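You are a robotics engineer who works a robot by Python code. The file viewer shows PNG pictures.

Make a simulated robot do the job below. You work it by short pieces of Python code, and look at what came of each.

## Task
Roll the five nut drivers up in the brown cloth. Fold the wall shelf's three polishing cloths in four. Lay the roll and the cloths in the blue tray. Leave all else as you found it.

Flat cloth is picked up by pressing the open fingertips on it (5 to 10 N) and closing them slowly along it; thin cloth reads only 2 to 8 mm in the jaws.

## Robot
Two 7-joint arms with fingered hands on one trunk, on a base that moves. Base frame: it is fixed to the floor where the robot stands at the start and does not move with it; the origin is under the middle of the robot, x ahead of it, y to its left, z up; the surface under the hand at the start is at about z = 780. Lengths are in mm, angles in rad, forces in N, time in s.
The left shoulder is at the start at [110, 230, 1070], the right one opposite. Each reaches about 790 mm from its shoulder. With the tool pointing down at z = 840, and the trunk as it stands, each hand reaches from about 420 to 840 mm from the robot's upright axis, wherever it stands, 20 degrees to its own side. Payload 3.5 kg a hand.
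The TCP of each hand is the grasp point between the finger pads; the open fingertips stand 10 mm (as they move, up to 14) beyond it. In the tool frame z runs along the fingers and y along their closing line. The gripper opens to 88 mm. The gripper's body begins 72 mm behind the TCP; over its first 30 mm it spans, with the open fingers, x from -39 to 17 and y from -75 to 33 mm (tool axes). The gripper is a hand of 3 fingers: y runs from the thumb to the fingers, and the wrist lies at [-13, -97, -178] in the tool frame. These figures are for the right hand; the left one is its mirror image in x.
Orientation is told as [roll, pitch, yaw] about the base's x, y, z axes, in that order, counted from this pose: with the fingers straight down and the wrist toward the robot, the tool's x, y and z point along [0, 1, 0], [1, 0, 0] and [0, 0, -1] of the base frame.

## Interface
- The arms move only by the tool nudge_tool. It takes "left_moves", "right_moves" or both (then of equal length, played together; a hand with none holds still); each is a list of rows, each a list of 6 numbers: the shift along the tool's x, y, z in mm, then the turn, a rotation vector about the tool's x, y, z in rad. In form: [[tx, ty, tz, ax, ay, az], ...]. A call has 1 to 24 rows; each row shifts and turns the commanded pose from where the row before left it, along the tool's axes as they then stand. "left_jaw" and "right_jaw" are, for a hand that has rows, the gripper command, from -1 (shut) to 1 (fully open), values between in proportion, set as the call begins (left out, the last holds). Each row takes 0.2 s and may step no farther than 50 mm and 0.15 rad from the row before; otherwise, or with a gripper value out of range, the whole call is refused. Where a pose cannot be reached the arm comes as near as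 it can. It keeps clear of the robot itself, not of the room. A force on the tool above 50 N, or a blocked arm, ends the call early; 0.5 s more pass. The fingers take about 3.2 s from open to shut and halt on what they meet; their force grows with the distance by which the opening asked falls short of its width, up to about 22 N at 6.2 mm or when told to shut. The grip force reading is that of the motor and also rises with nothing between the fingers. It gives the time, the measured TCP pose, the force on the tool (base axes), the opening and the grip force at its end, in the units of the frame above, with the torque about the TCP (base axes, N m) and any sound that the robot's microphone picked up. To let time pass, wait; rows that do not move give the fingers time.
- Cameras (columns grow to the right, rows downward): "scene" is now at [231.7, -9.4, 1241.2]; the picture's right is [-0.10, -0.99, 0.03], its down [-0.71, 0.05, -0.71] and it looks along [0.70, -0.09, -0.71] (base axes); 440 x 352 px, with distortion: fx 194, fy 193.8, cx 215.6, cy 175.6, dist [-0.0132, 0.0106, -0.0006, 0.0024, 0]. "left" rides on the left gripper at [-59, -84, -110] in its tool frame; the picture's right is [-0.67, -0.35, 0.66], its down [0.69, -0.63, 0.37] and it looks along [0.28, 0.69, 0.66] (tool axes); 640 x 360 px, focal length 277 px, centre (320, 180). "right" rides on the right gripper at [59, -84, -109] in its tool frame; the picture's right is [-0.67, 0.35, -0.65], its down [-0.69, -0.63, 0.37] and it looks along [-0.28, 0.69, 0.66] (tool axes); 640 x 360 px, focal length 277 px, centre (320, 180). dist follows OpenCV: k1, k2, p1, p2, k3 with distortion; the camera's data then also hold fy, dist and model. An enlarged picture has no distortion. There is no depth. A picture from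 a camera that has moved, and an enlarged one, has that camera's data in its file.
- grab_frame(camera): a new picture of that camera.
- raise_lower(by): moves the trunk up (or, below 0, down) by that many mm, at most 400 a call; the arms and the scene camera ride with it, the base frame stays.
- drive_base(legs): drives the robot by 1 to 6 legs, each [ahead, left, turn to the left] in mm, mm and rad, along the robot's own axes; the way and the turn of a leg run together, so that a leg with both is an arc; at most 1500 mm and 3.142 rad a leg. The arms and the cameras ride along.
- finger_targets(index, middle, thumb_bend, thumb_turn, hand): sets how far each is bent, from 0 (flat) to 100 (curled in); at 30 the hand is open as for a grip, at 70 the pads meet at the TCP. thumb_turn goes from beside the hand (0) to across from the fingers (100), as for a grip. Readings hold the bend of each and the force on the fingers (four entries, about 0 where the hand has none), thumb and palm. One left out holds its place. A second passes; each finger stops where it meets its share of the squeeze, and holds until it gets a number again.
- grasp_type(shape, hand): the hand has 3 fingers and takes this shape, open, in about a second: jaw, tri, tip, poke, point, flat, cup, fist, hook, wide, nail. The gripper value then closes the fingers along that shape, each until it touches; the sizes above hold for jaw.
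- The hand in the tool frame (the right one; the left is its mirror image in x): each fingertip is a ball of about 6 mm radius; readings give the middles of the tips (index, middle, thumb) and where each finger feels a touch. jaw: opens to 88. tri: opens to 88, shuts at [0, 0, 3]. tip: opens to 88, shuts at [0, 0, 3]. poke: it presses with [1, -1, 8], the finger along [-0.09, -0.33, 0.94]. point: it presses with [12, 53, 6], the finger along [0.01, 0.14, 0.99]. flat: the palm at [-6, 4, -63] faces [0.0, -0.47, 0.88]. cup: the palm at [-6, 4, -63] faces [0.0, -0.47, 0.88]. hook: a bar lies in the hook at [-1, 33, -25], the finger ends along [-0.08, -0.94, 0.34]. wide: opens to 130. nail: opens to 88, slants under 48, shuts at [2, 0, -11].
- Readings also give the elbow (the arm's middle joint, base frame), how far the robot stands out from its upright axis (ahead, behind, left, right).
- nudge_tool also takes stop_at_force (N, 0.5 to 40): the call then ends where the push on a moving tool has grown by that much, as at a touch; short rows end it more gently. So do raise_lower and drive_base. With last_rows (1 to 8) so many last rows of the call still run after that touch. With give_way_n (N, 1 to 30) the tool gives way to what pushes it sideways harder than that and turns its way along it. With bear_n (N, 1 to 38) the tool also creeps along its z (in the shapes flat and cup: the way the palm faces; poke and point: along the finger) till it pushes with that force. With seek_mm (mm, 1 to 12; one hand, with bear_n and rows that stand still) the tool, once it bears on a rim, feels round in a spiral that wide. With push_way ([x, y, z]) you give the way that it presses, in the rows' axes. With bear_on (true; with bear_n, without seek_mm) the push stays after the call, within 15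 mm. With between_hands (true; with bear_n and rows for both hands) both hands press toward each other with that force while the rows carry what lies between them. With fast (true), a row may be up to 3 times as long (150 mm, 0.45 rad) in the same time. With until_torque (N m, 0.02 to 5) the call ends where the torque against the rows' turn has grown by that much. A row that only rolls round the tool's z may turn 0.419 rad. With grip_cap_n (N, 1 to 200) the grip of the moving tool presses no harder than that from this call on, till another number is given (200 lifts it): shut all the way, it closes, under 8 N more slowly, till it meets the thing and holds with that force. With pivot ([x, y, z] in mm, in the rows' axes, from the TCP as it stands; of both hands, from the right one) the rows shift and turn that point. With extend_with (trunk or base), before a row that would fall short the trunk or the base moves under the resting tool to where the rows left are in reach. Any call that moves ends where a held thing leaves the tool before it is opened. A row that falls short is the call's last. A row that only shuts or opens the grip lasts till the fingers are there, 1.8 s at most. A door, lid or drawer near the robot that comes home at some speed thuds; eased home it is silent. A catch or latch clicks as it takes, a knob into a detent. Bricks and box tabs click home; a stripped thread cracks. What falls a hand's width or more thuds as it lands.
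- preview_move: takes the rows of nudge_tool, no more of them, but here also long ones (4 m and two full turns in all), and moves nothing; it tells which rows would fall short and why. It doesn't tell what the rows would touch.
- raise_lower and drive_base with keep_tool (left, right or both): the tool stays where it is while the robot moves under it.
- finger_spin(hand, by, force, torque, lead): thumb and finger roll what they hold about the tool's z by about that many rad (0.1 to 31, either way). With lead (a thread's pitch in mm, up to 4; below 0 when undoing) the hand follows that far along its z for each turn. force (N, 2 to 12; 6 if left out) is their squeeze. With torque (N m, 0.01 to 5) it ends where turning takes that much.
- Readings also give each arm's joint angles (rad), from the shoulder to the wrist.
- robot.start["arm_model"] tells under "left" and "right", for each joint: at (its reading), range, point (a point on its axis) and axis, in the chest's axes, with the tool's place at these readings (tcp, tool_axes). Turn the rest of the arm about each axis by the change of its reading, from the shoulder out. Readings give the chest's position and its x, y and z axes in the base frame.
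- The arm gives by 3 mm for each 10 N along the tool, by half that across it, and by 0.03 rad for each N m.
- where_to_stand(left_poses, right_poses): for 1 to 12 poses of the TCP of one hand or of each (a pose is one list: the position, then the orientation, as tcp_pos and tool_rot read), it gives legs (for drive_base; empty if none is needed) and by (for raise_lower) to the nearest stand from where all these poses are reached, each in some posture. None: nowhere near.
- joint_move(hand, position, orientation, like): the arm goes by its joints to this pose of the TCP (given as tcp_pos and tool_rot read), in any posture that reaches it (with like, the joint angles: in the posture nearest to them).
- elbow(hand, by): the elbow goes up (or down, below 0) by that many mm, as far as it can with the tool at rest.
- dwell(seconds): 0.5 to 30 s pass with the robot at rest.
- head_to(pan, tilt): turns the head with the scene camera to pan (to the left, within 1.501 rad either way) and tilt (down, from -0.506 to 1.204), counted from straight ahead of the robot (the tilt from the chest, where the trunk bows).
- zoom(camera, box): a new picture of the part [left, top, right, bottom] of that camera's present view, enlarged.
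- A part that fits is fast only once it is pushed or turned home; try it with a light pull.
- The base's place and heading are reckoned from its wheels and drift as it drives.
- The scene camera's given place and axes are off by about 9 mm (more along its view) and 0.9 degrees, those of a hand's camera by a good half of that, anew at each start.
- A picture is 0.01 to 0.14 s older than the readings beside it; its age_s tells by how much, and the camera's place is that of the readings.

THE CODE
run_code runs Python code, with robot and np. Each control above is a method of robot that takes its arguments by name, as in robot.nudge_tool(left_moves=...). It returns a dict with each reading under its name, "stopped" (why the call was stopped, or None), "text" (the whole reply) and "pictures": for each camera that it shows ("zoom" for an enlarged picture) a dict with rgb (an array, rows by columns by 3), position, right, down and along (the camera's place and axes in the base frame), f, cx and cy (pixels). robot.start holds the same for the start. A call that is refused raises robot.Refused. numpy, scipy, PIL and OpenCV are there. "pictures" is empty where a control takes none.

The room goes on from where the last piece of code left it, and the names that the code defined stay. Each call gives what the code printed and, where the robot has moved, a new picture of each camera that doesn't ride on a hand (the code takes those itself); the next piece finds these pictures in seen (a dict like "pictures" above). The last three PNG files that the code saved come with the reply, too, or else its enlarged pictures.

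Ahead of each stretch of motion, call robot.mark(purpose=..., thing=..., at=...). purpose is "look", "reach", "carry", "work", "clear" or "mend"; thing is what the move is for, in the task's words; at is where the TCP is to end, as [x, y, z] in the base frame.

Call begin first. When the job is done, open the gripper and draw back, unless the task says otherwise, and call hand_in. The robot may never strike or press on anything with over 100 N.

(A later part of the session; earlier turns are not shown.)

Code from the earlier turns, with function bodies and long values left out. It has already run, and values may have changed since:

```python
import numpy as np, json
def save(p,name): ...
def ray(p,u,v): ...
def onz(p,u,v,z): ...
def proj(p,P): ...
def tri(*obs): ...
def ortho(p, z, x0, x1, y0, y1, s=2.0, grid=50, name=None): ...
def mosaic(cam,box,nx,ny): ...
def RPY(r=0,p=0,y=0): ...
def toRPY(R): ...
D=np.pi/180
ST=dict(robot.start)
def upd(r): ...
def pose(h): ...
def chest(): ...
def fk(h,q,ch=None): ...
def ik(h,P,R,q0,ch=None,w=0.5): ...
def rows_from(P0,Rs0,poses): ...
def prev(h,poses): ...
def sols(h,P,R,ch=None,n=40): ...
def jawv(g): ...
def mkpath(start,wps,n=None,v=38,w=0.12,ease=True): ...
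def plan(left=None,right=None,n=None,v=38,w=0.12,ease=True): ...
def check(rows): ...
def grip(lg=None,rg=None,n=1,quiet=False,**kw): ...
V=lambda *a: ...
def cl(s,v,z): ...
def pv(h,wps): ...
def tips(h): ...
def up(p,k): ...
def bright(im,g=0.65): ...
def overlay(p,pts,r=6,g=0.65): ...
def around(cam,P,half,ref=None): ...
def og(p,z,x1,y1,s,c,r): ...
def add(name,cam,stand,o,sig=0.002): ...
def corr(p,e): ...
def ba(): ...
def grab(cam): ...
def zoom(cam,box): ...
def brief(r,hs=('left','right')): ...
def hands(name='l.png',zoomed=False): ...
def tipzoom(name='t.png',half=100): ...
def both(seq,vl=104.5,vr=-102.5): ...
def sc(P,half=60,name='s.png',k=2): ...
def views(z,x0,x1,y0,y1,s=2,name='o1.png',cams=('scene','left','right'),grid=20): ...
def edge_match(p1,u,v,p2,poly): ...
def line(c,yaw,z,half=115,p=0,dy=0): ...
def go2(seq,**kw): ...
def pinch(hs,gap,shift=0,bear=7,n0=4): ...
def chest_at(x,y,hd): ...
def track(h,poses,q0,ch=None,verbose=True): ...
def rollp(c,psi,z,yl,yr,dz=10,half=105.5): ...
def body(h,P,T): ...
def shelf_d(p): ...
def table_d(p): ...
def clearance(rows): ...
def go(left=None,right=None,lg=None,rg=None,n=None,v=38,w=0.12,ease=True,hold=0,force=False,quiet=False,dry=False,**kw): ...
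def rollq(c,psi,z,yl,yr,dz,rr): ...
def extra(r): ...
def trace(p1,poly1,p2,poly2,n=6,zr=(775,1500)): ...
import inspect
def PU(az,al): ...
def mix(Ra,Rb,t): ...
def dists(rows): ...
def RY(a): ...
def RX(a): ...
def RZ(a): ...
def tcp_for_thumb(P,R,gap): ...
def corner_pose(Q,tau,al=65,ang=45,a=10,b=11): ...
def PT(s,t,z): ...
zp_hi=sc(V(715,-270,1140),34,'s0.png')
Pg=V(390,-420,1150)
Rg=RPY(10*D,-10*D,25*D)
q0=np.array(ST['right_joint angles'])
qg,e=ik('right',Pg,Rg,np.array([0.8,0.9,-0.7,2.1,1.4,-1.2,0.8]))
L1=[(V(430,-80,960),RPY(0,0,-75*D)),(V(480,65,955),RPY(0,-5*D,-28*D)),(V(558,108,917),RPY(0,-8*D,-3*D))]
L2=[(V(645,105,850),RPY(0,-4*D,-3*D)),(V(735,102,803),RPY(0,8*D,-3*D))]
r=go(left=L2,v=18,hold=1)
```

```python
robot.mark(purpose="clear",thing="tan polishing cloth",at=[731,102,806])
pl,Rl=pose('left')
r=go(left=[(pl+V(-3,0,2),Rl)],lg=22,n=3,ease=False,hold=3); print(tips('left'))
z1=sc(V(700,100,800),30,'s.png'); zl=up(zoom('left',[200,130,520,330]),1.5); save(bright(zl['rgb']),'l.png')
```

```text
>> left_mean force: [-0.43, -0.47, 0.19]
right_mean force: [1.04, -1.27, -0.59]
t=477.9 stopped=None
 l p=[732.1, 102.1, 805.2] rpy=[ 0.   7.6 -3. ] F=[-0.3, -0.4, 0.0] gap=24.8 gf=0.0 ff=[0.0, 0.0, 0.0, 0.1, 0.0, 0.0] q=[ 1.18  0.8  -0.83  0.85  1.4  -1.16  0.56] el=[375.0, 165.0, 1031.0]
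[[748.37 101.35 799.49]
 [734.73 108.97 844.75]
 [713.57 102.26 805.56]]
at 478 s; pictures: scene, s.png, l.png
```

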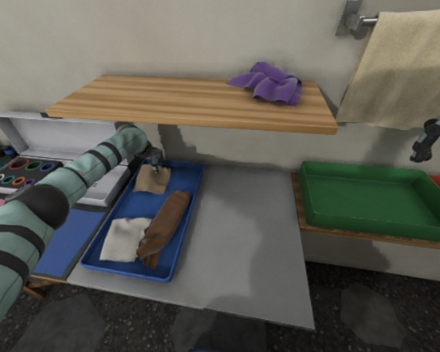

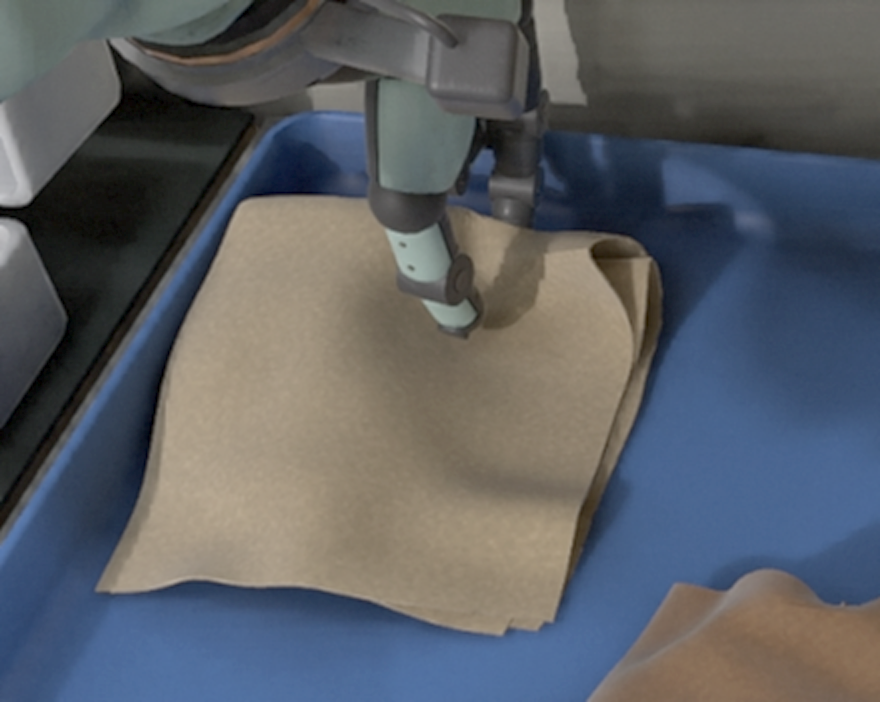

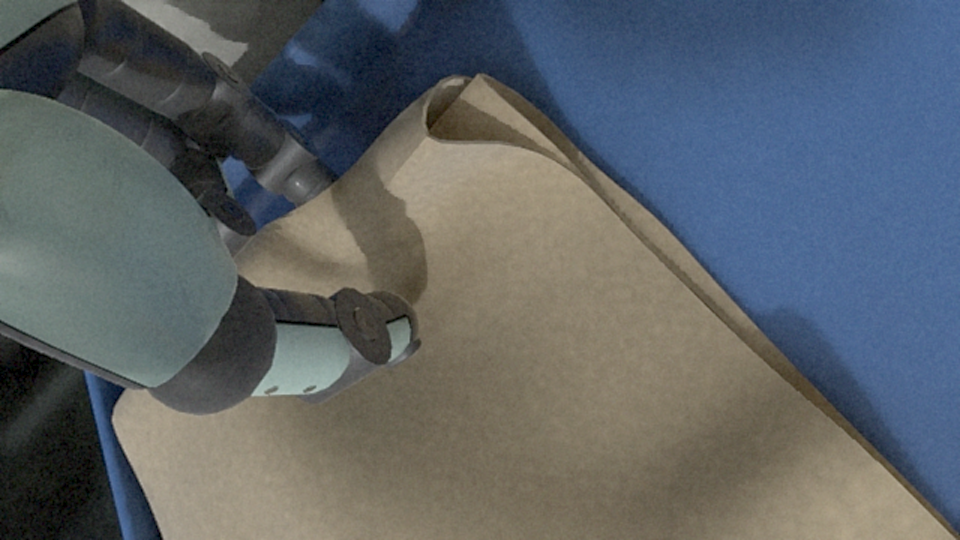

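```python
zp3=sc(V(700,-270,1145),44,'s.png'); zpr=up(zoom('right',[290,40,440,135]),1.5); save(bright(zpr['rgb']),'r.png'); print(zp3['position'],zpr['position'])
```

```text
[ 210.98 -188.1  1318.62] [ 298.11 -423.69 1256.08]
at 478 s; pictures: s.png, r.png
```

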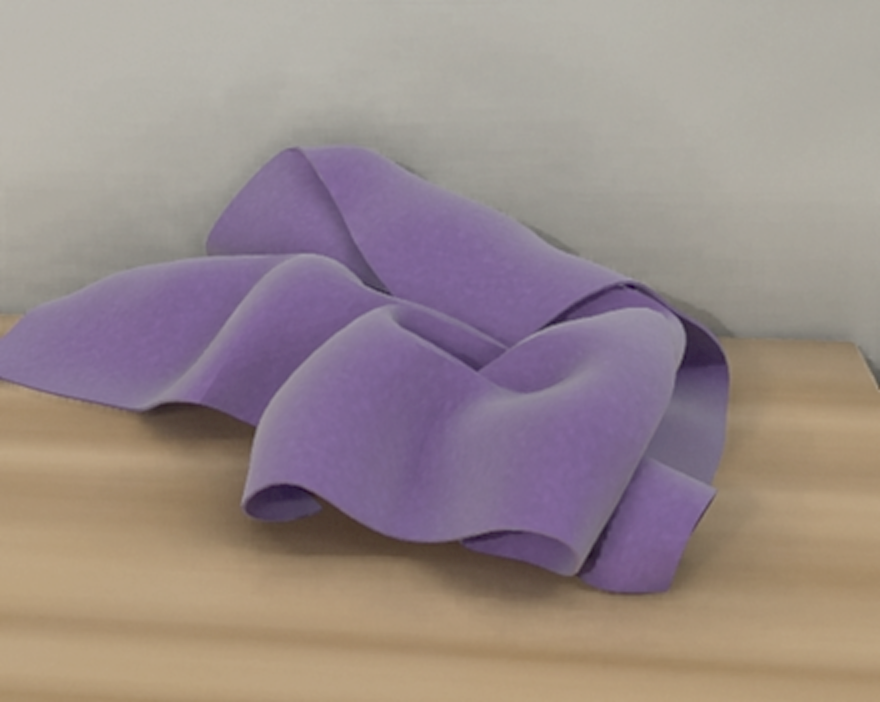

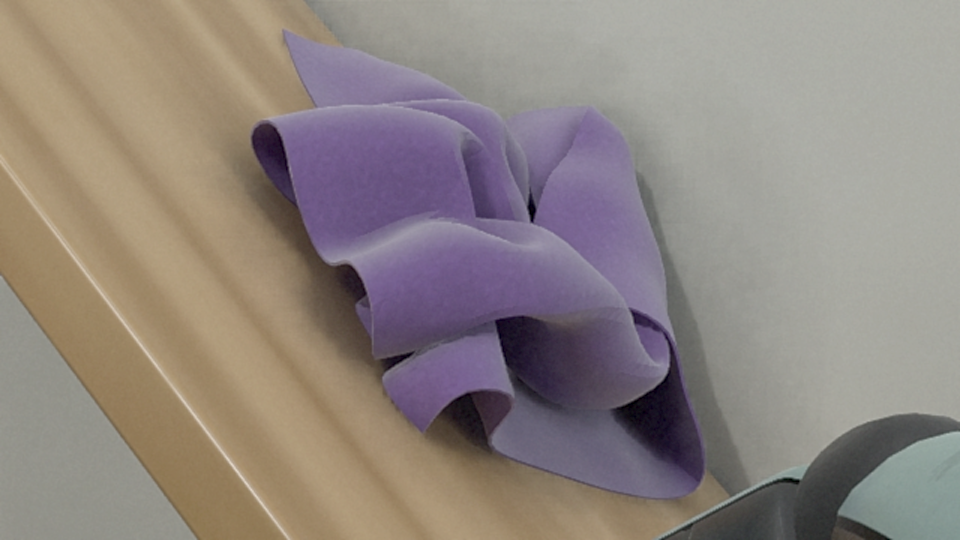

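```python
print('R',tri((zp3,668,592),(zpr,423,432),(zp_hi,638,608)))
print('arch top',tri((zp3,717,488),(zpr,505,394),(zp_hi,672,533)))
trace(zpr,[(423,432),(445,403),(475,390),(505,394),(513,410),(490,440),(495,450)],zp3,[(668,592),(680,560),(692,530),(708,505),(717,488)],7)
trace(zp3,[(668,592),(620,593),(583,578)],zpr,[(423,432),(400,405),(384,380),(395,362)],4)
print('crest left end',tri((zp3,645,458),(zpr,497,335)))
print('back side edge',tri((zp3,728,370),(zpr,703,460)), onz(zpr,495,450,1122), onz(zpr,600,488,1122))
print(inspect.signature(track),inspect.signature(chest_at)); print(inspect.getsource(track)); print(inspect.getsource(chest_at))
```

```text
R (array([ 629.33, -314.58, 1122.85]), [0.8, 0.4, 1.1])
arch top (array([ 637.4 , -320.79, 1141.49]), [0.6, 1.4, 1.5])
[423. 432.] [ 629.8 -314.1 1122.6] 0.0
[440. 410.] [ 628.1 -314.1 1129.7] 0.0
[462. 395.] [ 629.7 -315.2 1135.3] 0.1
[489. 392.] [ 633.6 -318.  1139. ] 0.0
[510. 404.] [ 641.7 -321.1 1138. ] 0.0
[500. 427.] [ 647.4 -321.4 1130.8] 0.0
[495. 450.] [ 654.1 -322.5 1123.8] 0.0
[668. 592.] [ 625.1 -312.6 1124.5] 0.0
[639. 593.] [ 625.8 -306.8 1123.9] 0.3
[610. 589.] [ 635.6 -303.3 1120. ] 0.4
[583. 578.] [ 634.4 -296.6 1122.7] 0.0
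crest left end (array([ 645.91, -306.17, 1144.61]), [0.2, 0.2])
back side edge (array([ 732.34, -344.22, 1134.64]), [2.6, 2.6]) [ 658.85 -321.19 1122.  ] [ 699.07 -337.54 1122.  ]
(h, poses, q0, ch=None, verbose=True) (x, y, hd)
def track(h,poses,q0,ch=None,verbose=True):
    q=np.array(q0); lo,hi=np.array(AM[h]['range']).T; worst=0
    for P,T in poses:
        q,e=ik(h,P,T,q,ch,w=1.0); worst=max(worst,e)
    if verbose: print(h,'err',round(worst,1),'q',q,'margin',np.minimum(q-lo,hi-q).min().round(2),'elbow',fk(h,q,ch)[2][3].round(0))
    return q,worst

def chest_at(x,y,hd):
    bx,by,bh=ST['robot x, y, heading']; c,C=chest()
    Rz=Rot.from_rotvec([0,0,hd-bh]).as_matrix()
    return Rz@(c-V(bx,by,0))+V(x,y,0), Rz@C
at 478 s; pictures: none, as the robot has not moved
```

```python
ch_now=chest(); ch_mid=(V(21.5,-201.4,1211.2),np.array([[0.9956,-0.0516,-0.0784],[0.0518,0.9987,0.0008],[0.0782,-0.0049,0.9969]]).T)
print(ch_now)
def interp(seq,k=6):
    out=[]
    for (a,A),(b,B) in zip(seq[:-1],seq[1:]):
        for t in np.linspace(0,1,k+1)[1:]: out.append((a+(b-a)*t,mix(A,B,t)))
    return out
for nm,ch in (('now',ch_now),('mid',ch_mid)):
    print(nm)
    q=np.array(ST['left_joint angles'])
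    s=[pose('left'),(V(450,40,900),RPY(0,0,-10*D)),(V(440,-120,1200),RPY(-10*D,0,-20*D)),(V(642,-313,1133),RPY(-10*D,0,-21*D))]
    q,_=track('left',interp(s),q,ch)
    s=[s[-1],(V(560,-230,1240),RPY(-10*D,0,-55*D)),(V(430,-105,1250),RY(20)@RPY(0,0,-90*D))]
    q,_=track('left',interp(s),q,ch)
    s=[s[-1],(V(345,-130,1040),RY(16)@RPY(0,0,-90*D))]; q,_=track('left',interp(s),q,ch)
    q=np.array(ST['right_joint angles'])
    s=[pose('right'),(V(400,-330,1080),RPY(90*D,-20*D,5*D)),(V(410,-260,1005),PU(75,45))]
    q,_=track('right',interp(s),q,ch)
    s=[s[-1],(V(417,-138,1055),RPY(131*D,19*D,18*D))]; q,_=track('right',interp(s),q,ch)
    s=[s[-1],(V(390,-290,1060),RPY(70*D,0,0)),(V(345,-320,1040),RPY(42*D,0,0))]; q,_=track('right',interp(s),q,ch)
```

```text
(array([  51.7, -202.3, 1120.1]), array([[ 0.98,  0.05,  0.18],
       [-0.05,  1.  , -0.01],
       [-0.18,  0.  ,  0.98]]))
now
left err 0.0 q [ 1.89  0.38 -0.9   0.99  1.69 -1.65  1.22] margin 0.78 elbow [ 415.  -21. 1194.]
left err 41.5 q [ 1.63  0.91 -0.37  1.64  2.84 -2.14  0.79] margin 0.02 elbow [ 392.  158. 1174.]
left err 27.8 q [ 1.11  0.89 -0.4   2.25  2.51 -1.87  0.69] margin 0.27 elbow [ 359.  196. 1041.]
right err 0.0 q [ 0.29  0.71 -0.44  2.22  2.18 -0.62  2.12] margin 0.3 elbow [ 137. -628.  880.]
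right err 0.0 q [ 0.33  0.14 -0.6   2.18  0.94 -0.45  1.92] margin 0.33 elbow [ 149. -467.  820.]
right err 54.8 q [ 0.78  0.72  0.    2.49  2.08 -2.15  2.13] margin 0.02 elbow [ 270. -622.  951.]
mid
left err 0.0 q [ 1.64  0.28 -0.9   0.92  1.5  -1.46  1.1 ] margin 0.68 elbow [ 389.  -25. 1233.]
left err 9.5 q [ 1.39  0.87 -0.48  1.62  2.84 -2.15  0.6 ] margin 0.02 elbow [ 360.  168. 1228.]
left err 0.0 q [ 0.76  0.71 -0.44  2.16  2.28 -1.97  0.51] margin 0.36 elbow [ 294.  182. 1054.]
right err 0.0 q [ 0.24  0.66 -0.62  1.87  2.6  -0.73  1.59] margin 0.26 elbow [ 116. -613.  967.]
right err 0.0 q [ 0.19  0.14 -0.62  1.86  1.93 -0.37  0.83] margin 0.54 elbow [ 105. -468.  912.]
right err 29.7 q [ 0.25  0.23  0.    2.49  1.58 -2.16  1.58] margin 0.02 elbow [ 128. -513.  925.]
at 478 s; pictures: none, as the robot has not moved
```

```python
robot.mark(purpose="clear",thing="tan polishing cloth",at=[450,0,940])
L=[(V(740,102,817),RPY(0,6*D,-3*D)),(V(728,100,848),RPY(0,0,-3*D)),(V(600,70,868),RPY(0,-10*D,-6*D)),(V(450,-10,950),RPY(0,-5*D,-12*D))]
r=go(left=L,v=34)
z1=sc(V(600,80,800),70,'s.png')
robot.mark(purpose="reach",thing="purple polishing cloth, corner",at=[642,-313,1133])
r=upd(robot.raise_lower(by=200,keep_tool='right')); print(extra(r)); print(brief(r)); print({k:v for k,v in r.items() if 'chest pos' in k or 'trunk' in k})
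```

```text
PREVIEW: left hand would fall short: row 13 (row 13: joint 4 at its end (1 is at the shoulder); short by 11.0 mm and 0.0 rad; another posture of the arm reaches the last pose; with extend_with the robot looks for a place from which the rows are in reach)
left fingertips at the last pose, as now bent (base frame): [[467.0, -14.0, 950.0], [446.0, -2.0, 991.0], [433.0, -8.0, 948.0]] clearance (shelf,table,wall) {'left': (19, 79, 22)} rows 13
Traceback (most recent call last):
  File "code192", line 3, in <module>
    r=go(left=L,v=34)
  File "code79", line 29, in go
    if (not ok or tight) and not force: raise RuntimeError('not in reach or too tight')
                                        ^^^^^^^^^^^^^^^^^^^^^^^^^^^^^^^^^^^^^^^^^^^^^^^
RuntimeError: not in reach or too tight
at 478 s; pictures: scene
```

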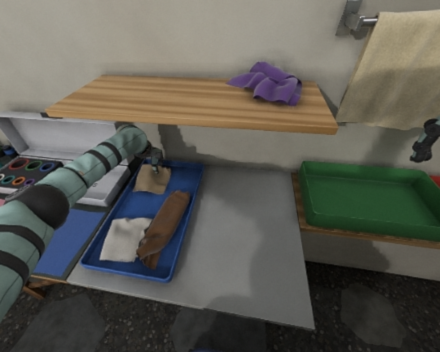

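```python
robot.mark(purpose="clear",thing="tan polishing cloth",at=[470,-110,960])
L=[(V(740,102,817),RPY(0,6*D,-3*D)),(V(726,99,846),RPY(0,-2*D,-3*D)),(V(600,40,866),RPY(0,-10*D,-8*D)),(V(470,-110,960),RPY(0,-3*D,-20*D))]
r=go(left=L,v=34)
z1=sc(V(600,80,800),70,'s.png')
robot.mark(purpose="reach",thing="purple polishing cloth, corner",at=[642,-313,1133])
r=upd(robot.raise_lower(by=200,keep_tool='right')); print(extra(r)); print(brief(r)); print({k:v for k,v in r.items() if 'chest pos' in k or 'trunk' in k})
```

```text
t=481.4 stopped=None
 l p=[470.5, -110.9, 962.2] rpy=[ -0.1  -2.7 -19.9] F=[-0.8, -0.8, 1.3] gap=24.4 gf=0.2 ff=[0.0, 0.0, 0.1, 0.0, 0.0, 0.1] q=[ 1.25  1.06 -0.87  2.39  1.5  -1.85  1.8 ] el=[356.0, 219.0, 1082.0]

t=484.8 stopped=None
 l p=[471.3, -110.4, 1160.9] rpy=[ -0.1  -2.7 -19.9] F=[-2.0, -1.3, 0.4] gap=24.4 gf=0.0 ff=[0.0, 0.1, 0.0, 0.0, 0.1, 0.0] q=[ 1.22  1.04 -1.08  2.19  1.38 -1.57  1.62] el=[310.0, 218.0, 1321.0]
 r p=[400.3, -419.3, 1159.2] rpy=[ 9.9 -9.8 25.3] F=[1.3, -3.0, -0.9] gap=25.6 gf=0.2 ff=[0.1, 0.1, 0.0, 0.1, 0.0, 0.1] q=[ 0.43  1.26 -0.33  2.36  1.49 -1.21  0.94] el=[120.0, -722.0, 1249.0]
{'trunk travel left (down, up)': [-395.0, 59.0], 'chest position': [1.1, -200.0, 1321.8]}
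at 485 s; pictures: scene, s.png
```

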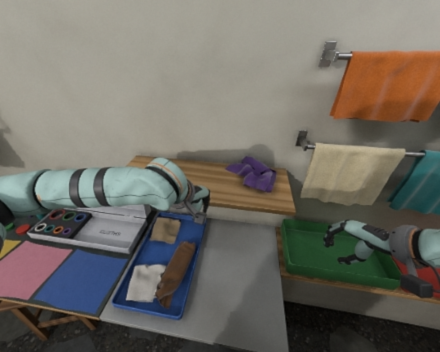

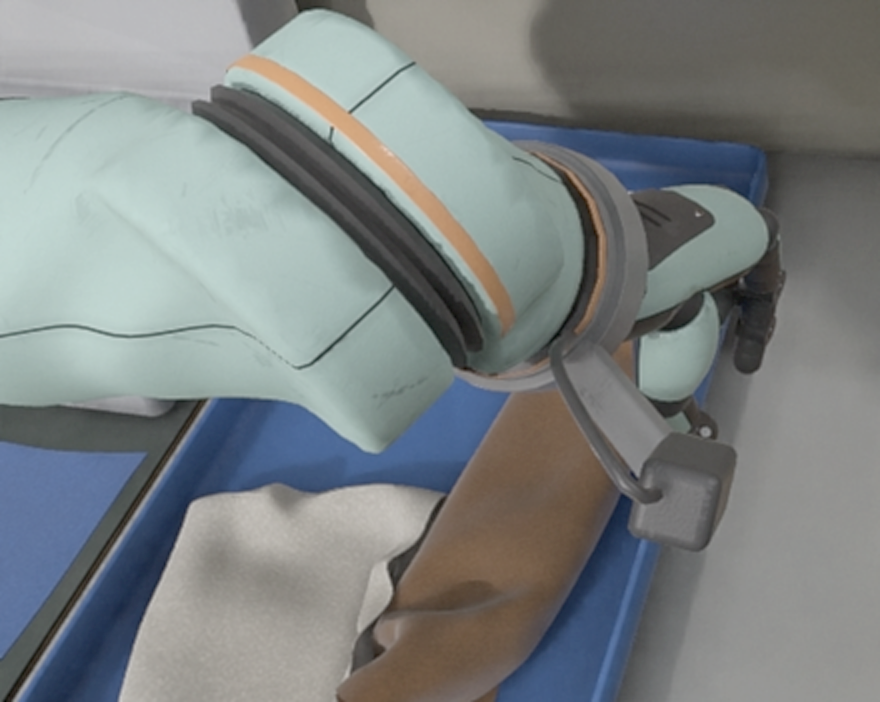

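```python
RL=RPY(-6*D,0,-22*D)
L=[(V(540,-240,1205),RPY(-4*D,0,-22*D)),(V(622,-322,1190),RL),(V(636,-320,1165),RL)]
r=go(left=L,lg=34,hold=1)
zl=up(around('left',V(645,-312,1135),100),1.5); zpr=up(around('right',V(645,-312,1140),45),1.5); save(bright(np.vstack([zl['rgb'],zpr['rgb']])),'l.png'); z1=sc(V(690,80,800),40,'s.png')
```

```text
t=488.2 stopped=None
 l p=[636.2, -319.6, 1166.4] rpy=[ -5.8  -0.2 -22.1] F=[-0.8, 0.1, 0.7] gap=34.9 gf=0.0 ff=[0.1, 0.0, 0.0, 0.0, 0.0, 0.1] q=[ 1.52  0.19 -1.05  0.83  1.41 -1.27  1.01] el=[365.0, -38.0, 1320.0]
at 488 s; pictures: scene, l.png, s.png
```

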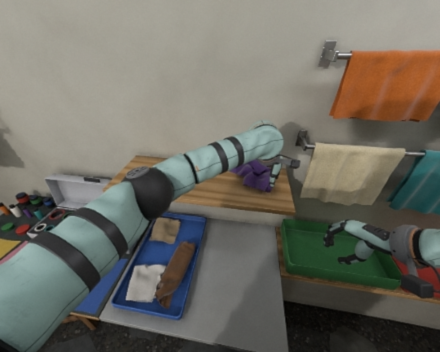

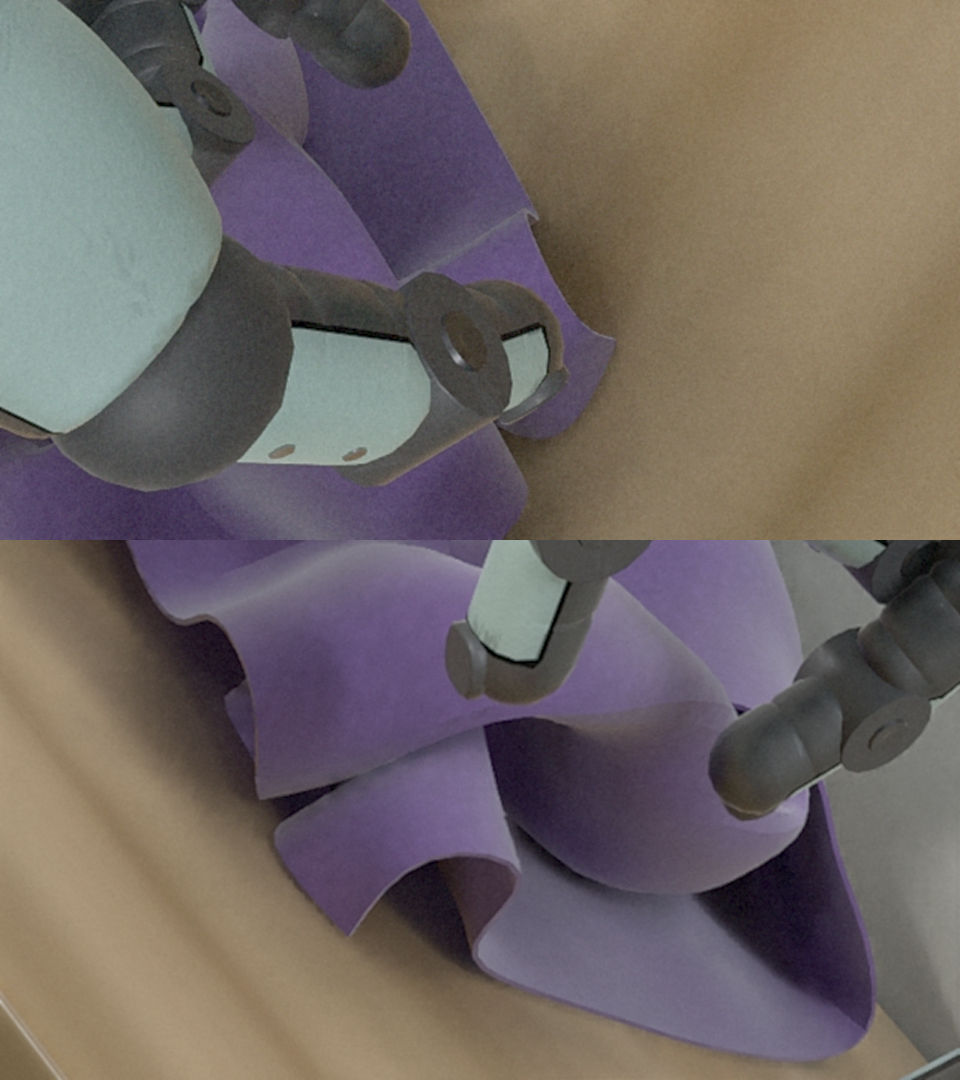

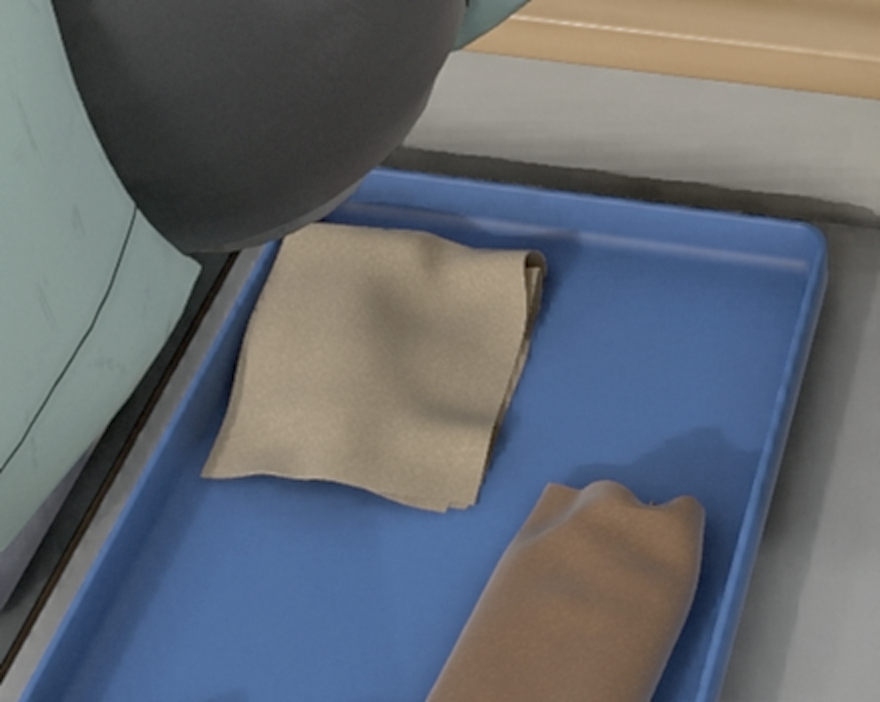

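```python
print('corner',tri((zl,615,338),(zpr,348,396)))
print('crest end',tri((zl,527,213),(zpr,517,328)))
print('crest left',tri((zl,398,282),(zpr,487,190)))
print('foot',onz(zpr,478,420,1122), 'front edge bend',tri((zl,540,437),(zpr,277,300)))
print('lobe tip',tri((zl,528,495),(zpr,260,258)))
print(tips('left'))
```

```text
corner (array([ 630.65, -314.22, 1121.81]), [0.4, 0.4])
crest end (array([ 639.2 , -321.87, 1140.55]), [0.7, 0.7])
crest left (array([ 645.72, -305.28, 1146.75]), [1.0, 1.0])
foot [ 658.53 -319.95 1122.  ] front edge bend (array([ 632.25, -298.06, 1122.05]), [0.2, 0.2])
lobe tip (array([ 627.13, -293.52, 1125.76]), [0.9, 0.9])
[[ 656.54 -328.53 1163.41]
 [ 637.43 -308.29 1204.98]
 [ 614.9  -310.95 1164.32]]
at 488 s; pictures: none, as the robot has not moved
```

```python
RL=RPY(-2*D,0,-22*D)
r=go(left=[(V(641,-315,1148),RL),(V(642,-313.5,1133),RL)],v=12,quiet=True); print(tips('left'))
zl0=up(around('left',V(645,-312,1135),100),1.5)
r=grip(lg=0,n=1)
zl=up(around('left',V(645,-312,1135),100),1.5); zpr=up(around('right',V(645,-312,1140),45),1.5); save(bright(np.vstack([zl0['rgb'],zl['rgb'],zpr['rgb']])),'l.png')
```

```text
[[ 662.57 -321.86 1129.9 ]
 [ 642.65 -304.3  1172.3 ]
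 [ 620.75 -304.72 1131.21]]
>> left_mean force: [-1.47, -0.96, 0.82]
right_mean force: [0.93, -2.66, -0.82]
t=492.3 stopped=None
 l p=[642.0, -313.5, 1133.4] rpy=[ -2.3   0.3 -21.6] F=[-1.6, -1.1, 0.5] gap=0.0 gf=21.7 ff=[0.1, 0.0, 0.0, 0.0, 0.0, 0.0] q=[ 1.5   0.15 -1.09  0.76  1.36 -1.24  0.98] el=[361.0, -48.0, 1308.0]
 r p=[400.3, -420.0, 1159.9] rpy=[ 9.9 -9.8 25.3] F=[0.9, -2.7, -0.8] gap=25.6 gf=0.1 ff=[0.0, 0.0, 0.1, 0.0, 0.0, 0.0] q=[ 0.44  1.26 -0.33  2.36  1.5  -1.21  0.94] el=[120.0, -722.0, 1249.0]
at 493 s; pictures: scene, l.png
```

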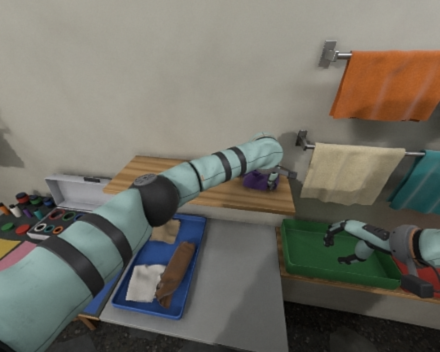

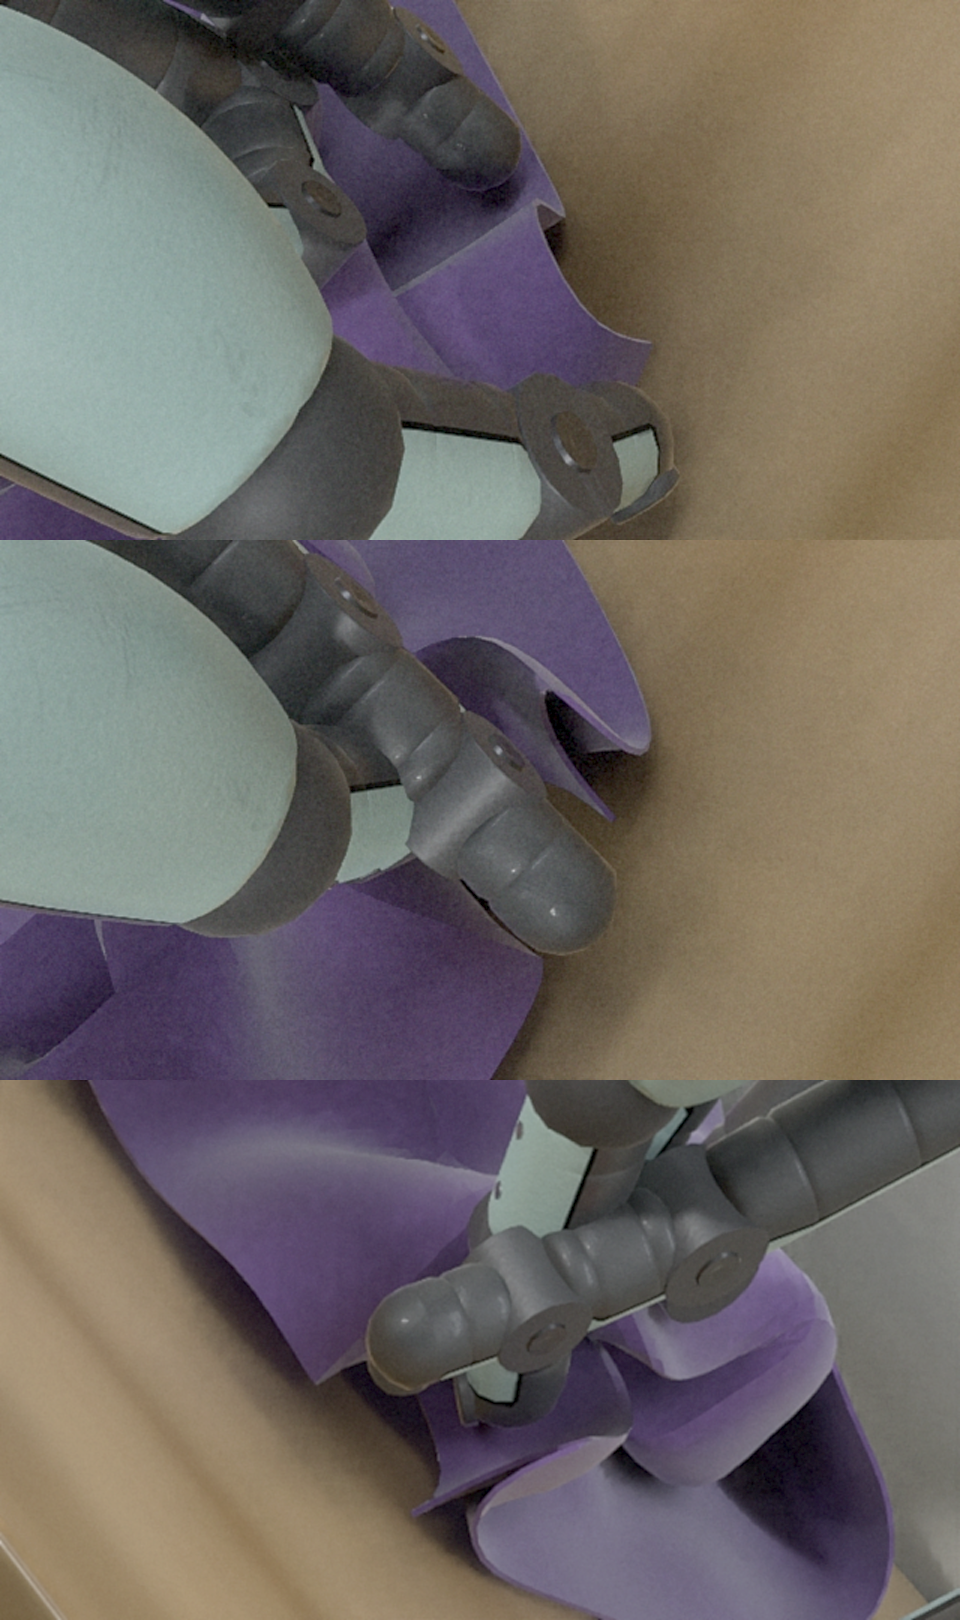

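```python
print(ST['left_fingertips'])
robot.mark(purpose="mend",thing="purple polishing cloth, corner",at=[640,-322,1165])
r=go(left=[(V(638,-322,1168),RL)],v=14,quiet=True)
r=upd(robot.grasp_type(shape='jaw',hand='left')); print(brief(r,('left',)),ST['left_fingertips'])
zl=up(around('left',V(645,-315,1135),100),1.5); zpr=up(around('right',V(645,-315,1140),45),1.5); save(bright(np.vstack([zl['rgb'],zpr['rgb']])),'l.png')
```

```text
[[-4.5, -18.1, -7.1], [7.1, -0.6, -44.4], [4.2, 10.0, -3.1]]
t=495.4 stopped=None
 l p=[637.4, -322.1, 1167.5] rpy=[ -2.   -0.1 -22.1] F=[-0.4, -0.7, 0.7] gap=77.8 gf=0.1 ff=[0.1, 0.1, 0.0, 0.0, 0.0, 0.1] q=[ 1.55  0.15 -1.06  0.78  1.39 -1.31  1.  ] el=[361.0, -52.0, 1325.0] [[-6.3, 46.4, 3.3], [8.8, 43.3, 3.2], [1.9, -47.1, 2.0]]
at 496 s; pictures: scene, l.png
```

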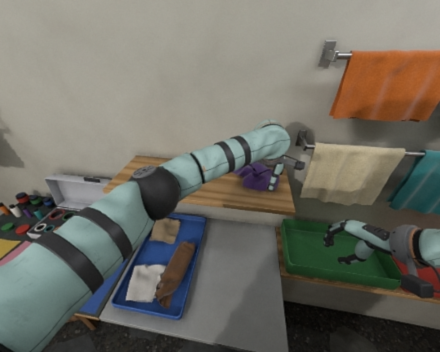

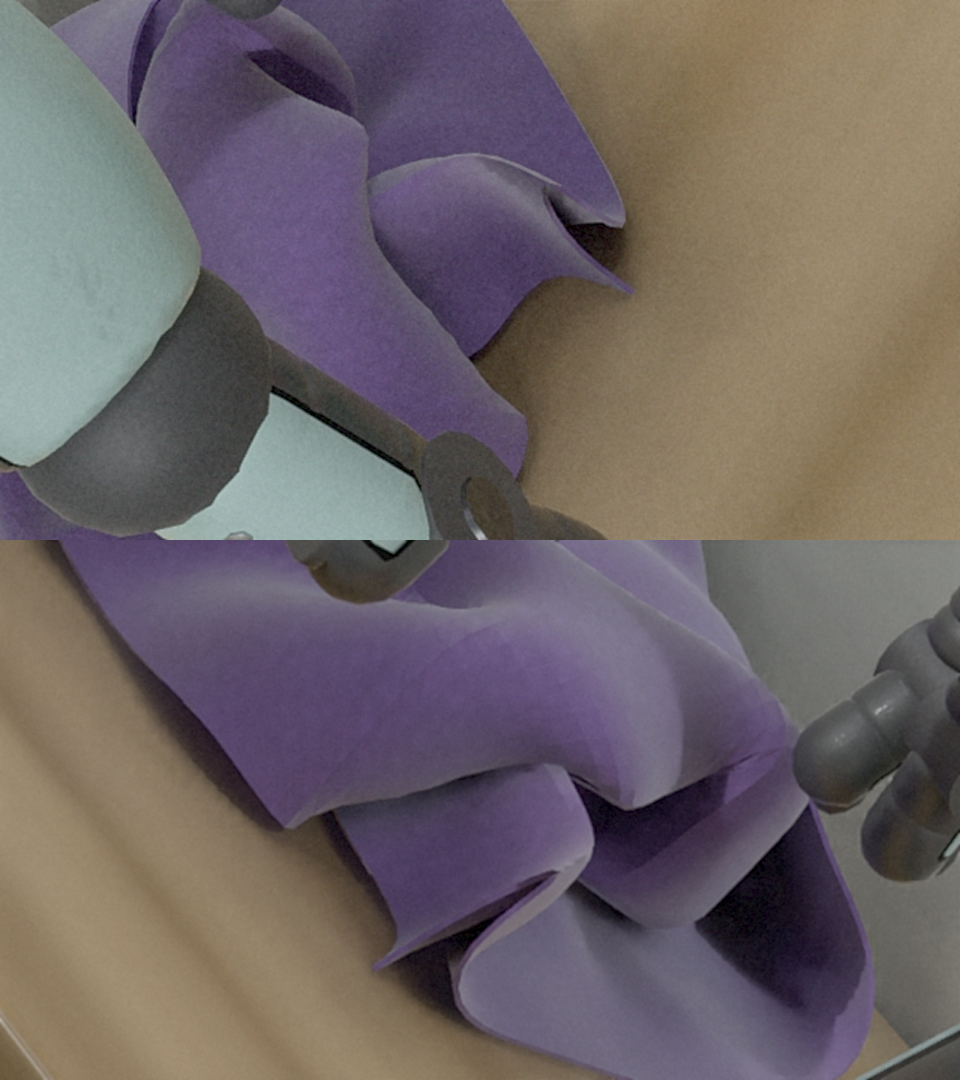

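```python
for k,a_,b_ in [('corner',(634,292),(375,429)),('apex',(548,190),(556,331)),('foot',(623,224),(455,430)),('bend',(470,155),(592,300)),('crest L',(370,182),(556,226)),('front bend',(545,280),(397,390)),('front L',(472,356),(335,275)),('lobe tip',(527,420),(286,287))]:
    print(k,tri((zl,)+a_,(zpr,)+b_))
```

```text
corner (array([ 631.8 , -322.64, 1122.24]), [0.3, 0.3])
apex (array([ 633.5 , -329.96, 1146.3 ]), [0.1, 0.1])
foot (array([ 633.64, -329.75, 1129.24]), [0.5, 0.5])
bend (array([ 645.37, -327.71, 1148.33]), [0.6, 0.6])
crest L (array([ 659.14, -315.34, 1147.11]), [2.1, 2.1])
front bend (array([ 645.45, -316.85, 1122.28]), [0.1, 0.1])
front L (array([ 646.8 , -301.45, 1125.5 ]), [1.5, 1.5])
lobe tip (array([ 635.14, -300.61, 1123.89]), [0.4, 0.4])
at 496 s; pictures: none, as the robot has not moved
```

```python
robot.mark(purpose="reach",thing="purple polishing cloth, corner",at=[644,-326,1137])
RL=RY(-12)@RPY(0,0,-66*D)
L=[(V(640,-326,1172),mix(pose('left')[1],RL,0.6)),(V(641,-326.5,1163),RL)]
r=go(left=L,lg=22,n=11,quiet=True)
r=go(left=[(V(643.5,-326,1137),RL)],v=12); print(tips('left'))
zl=up(around('left',V(643,-325,1135),100),1.5); zpr=up(around('right',V(643,-325,1140),45),1.5); save(bright(np.vstack([zl['rgb'],zpr['rgb']])),'l.png')
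```

```text
t=500.1 stopped=None
 l p=[643.9, -326.1, 1137.1] rpy=[ 11.   -4.9 -66.5] F=[-2.0, -1.8, 2.4] gap=22.1 gf=0.1 ff=[0.0, 0.0, 0.0, 0.1, 0.0, 0.1] q=[ 1.43  0.14 -0.9   0.71  1.54 -1.08 -0.15] el=[360.0, -42.0, 1291.0]
[[ 646.72 -343.71 1134.66]
 [ 659.9  -337.88 1138.07]
 [ 637.25 -309.48 1133.92]]
at 500 s; pictures: scene, l.png
```

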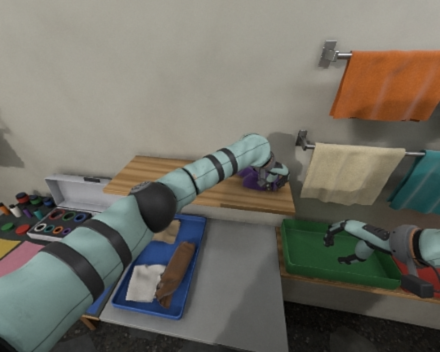

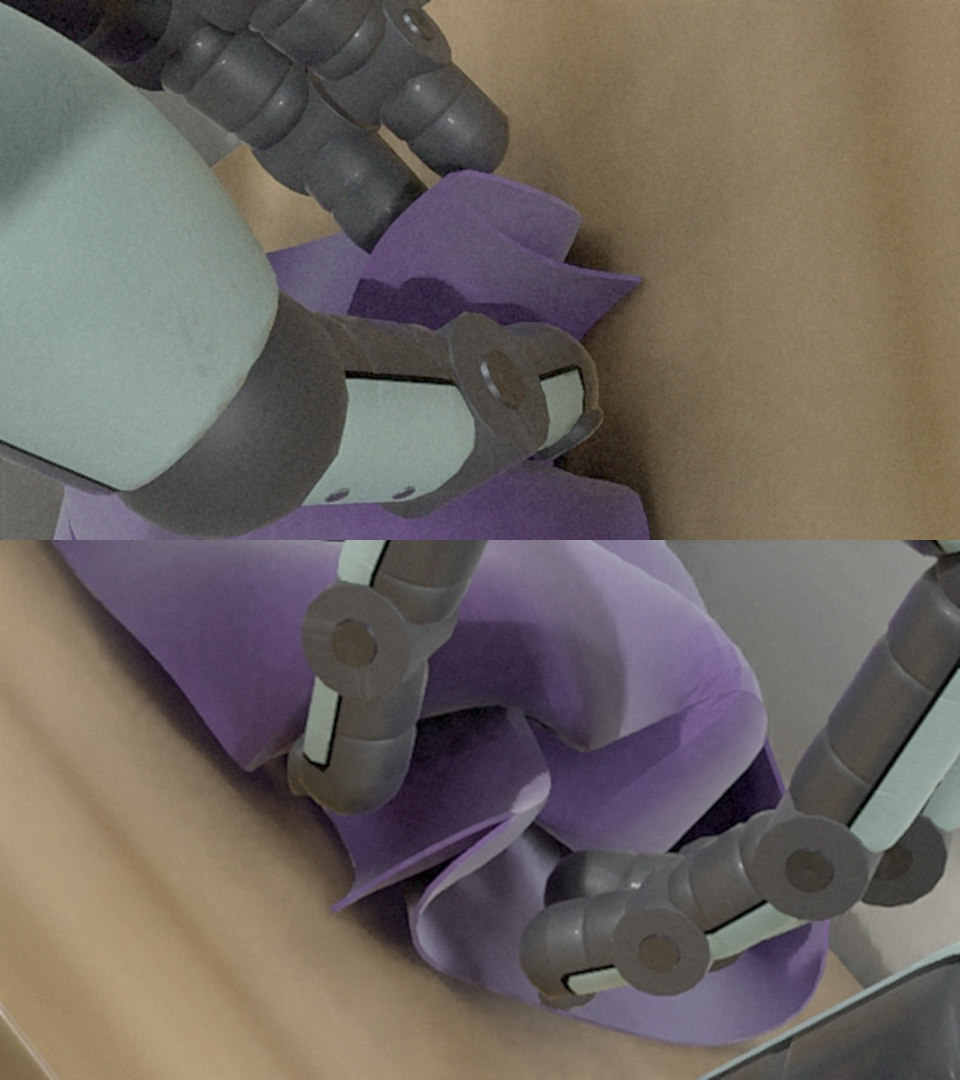

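```python
r=grip(lg=0,n=1); print(ST['left_fingertips'])
zl=up(around('left',V(643,-325,1135),100),1.5); zpr=up(around('right',V(643,-325,1140),45),1.5); save(bright(np.vstack([zl['rgb'],zpr['rgb']])),'l.png')
```

```text
>> left_mean force: [-2.0, -1.62, 2.52]
right_mean force: [0.99, -2.67, -0.83]
t=501.9 stopped=None
 l p=[643.6, -326.4, 1137.3] rpy=[ 10.9  -5.2 -66.5] F=[-2.1, -1.5, 2.6] gap=0.0 gf=22.2 ff=[0.1, 0.0, 0.0, 0.1, 0.1, 0.1] q=[ 1.42  0.14 -0.9   0.71  1.54 -1.07 -0.15] el=[360.0, -41.0, 1291.0]
 r p=[400.2, -419.9, 1160.0] rpy=[ 9.9 -9.8 25.3] F=[1.0, -2.7, -0.9] gap=25.6 gf=0.0 ff=[0.0, 0.0, 0.0, 0.0, 0.0, 0.0] q=[ 0.44  1.26 -0.32  2.36  1.5  -1.21  0.94] el=[120.0, -722.0, 1249.0]
[[-5.4, 3.6, 4.5], [9.8, -1.0, 4.1], [-1.0, -8.2, 3.8]]
at 502 s; pictures: scene, l.png
```

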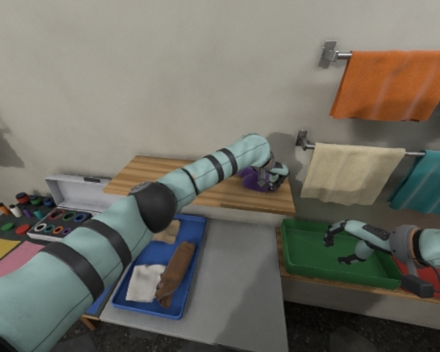

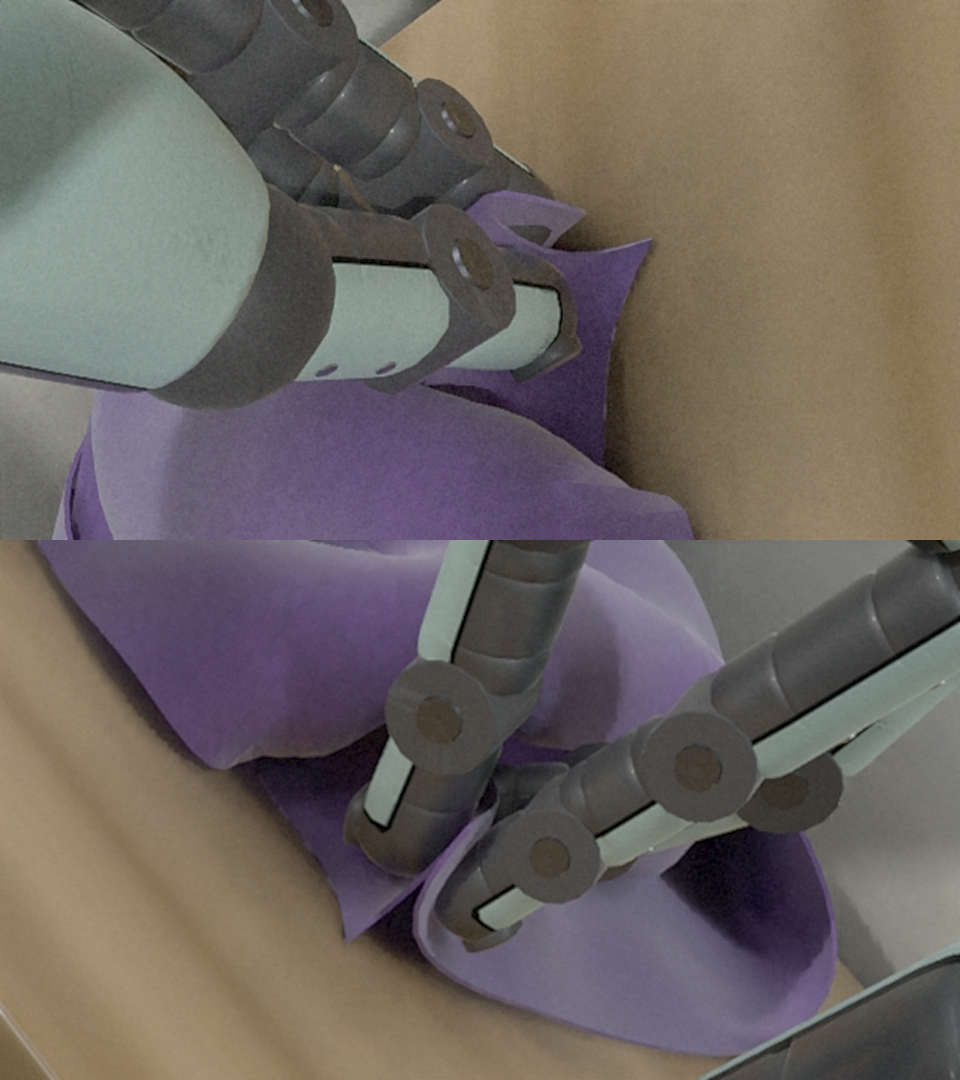

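```python
robot.mark(purpose="carry",thing="purple polishing cloth",at=[430,-105,1285])
L=[(V(625,-305,1205),RY(-8)@RPY(0,0,-70*D)),(V(560,-215,1275),RY(5)@RPY(0,0,-78*D)),(V(480,-135,1290),RY(18)@RPY(0,0,-86*D)),(V(430,-105,1285),RY(23)@RPY(0,0,-90*D))]
Rr=[(V(395,-390,1120),RPY(45*D,-15*D,20*D)),(V(395,-335,1075),RPY(105*D,-20*D,5*D)),(V(408,-270,1040),PU(72,45))]
ok=go(left=L,right=Rr,dry=True)
if ok:
    r=go(left=L,right=Rr,rg=28,hold=2)
    z1=sc(V(440,-120,1130),62,'s.png'); l,rr=hands()
```

```text
PREVIEW: every row is in reach clearance (shelf,table,wall) {'left': (67, 406, 122), 'right': (101, 149, 335)} rows 31
>> left_mean force: [0.46, -0.92, -0.15]
right_mean force: [-2.85, -3.9, 3.6]
t=509.8 stopped=None
 l p=[429.5, -105.6, 1284.9] rpy=[-22.8   0.3 -90.1] F=[0.6, -0.8, -0.3] gap=0.0 gf=21.9 ff=[0.0, 0.1, 0.0, 0.0, 0.0, 0.0] q=[ 1.29  0.92 -0.74  1.59  2.79 -1.94  0.29] el=[331.0, 186.0, 1332.0]
 r p=[408.9, -269.5, 1040.4] rpy=[179.9  44.8  71.4] F=[-2.5, -4.4, 3.5] gap=28.8 gf=0.2 ff=[0.1, 0.0, 0.0, 0.1, 0.0, 0.0] q=[ 0.1   0.43 -0.5   1.57  2.56 -1.    1.54] el=[74.0, -556.0, 1046.0]
at 511 s; pictures: scene, s.png, l.png
```

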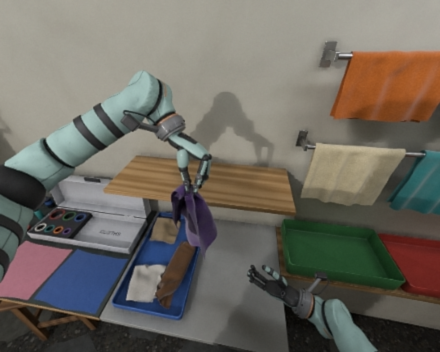

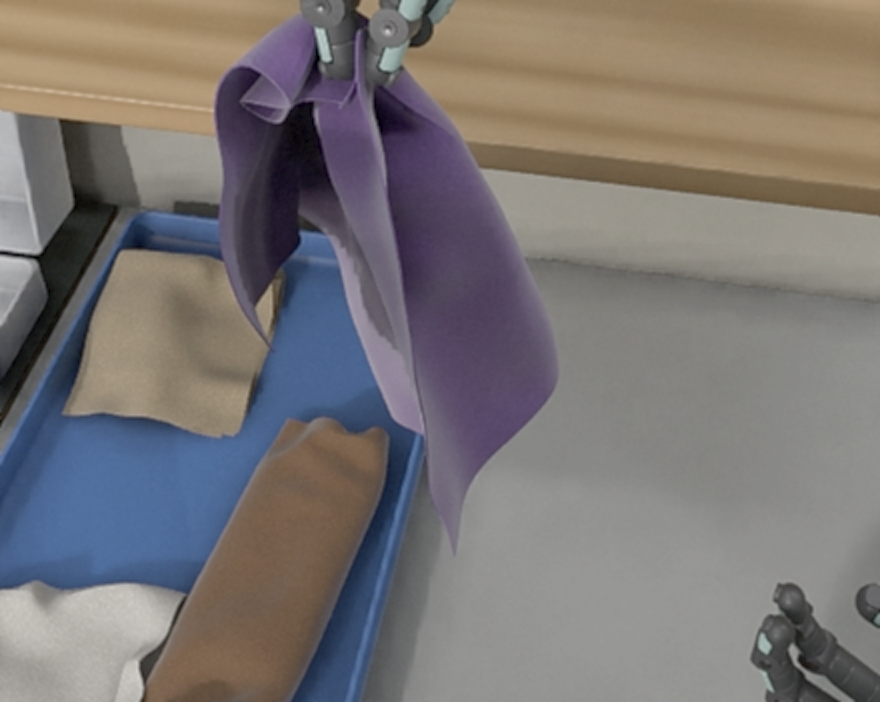

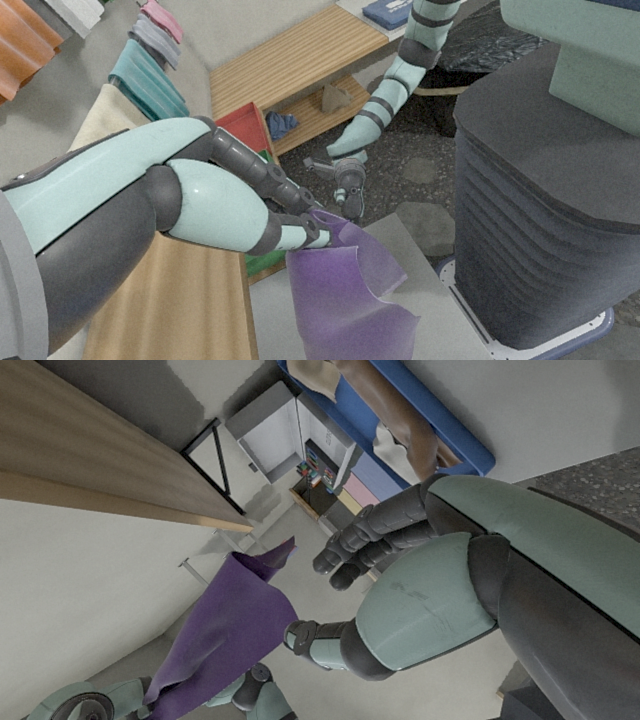

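```python
z1=sc(V(440,-110,1180),42,'s.png')
zr=up(zoom('right',[130,160,340,360]),1.5); zl=up(zoom('left',[240,180,460,360]),1.5); save(bright(np.vstack([zl['rgb'],zr['rgb']])),'l.png')
```

```text
at 513 s; pictures: s.png, l.png
```

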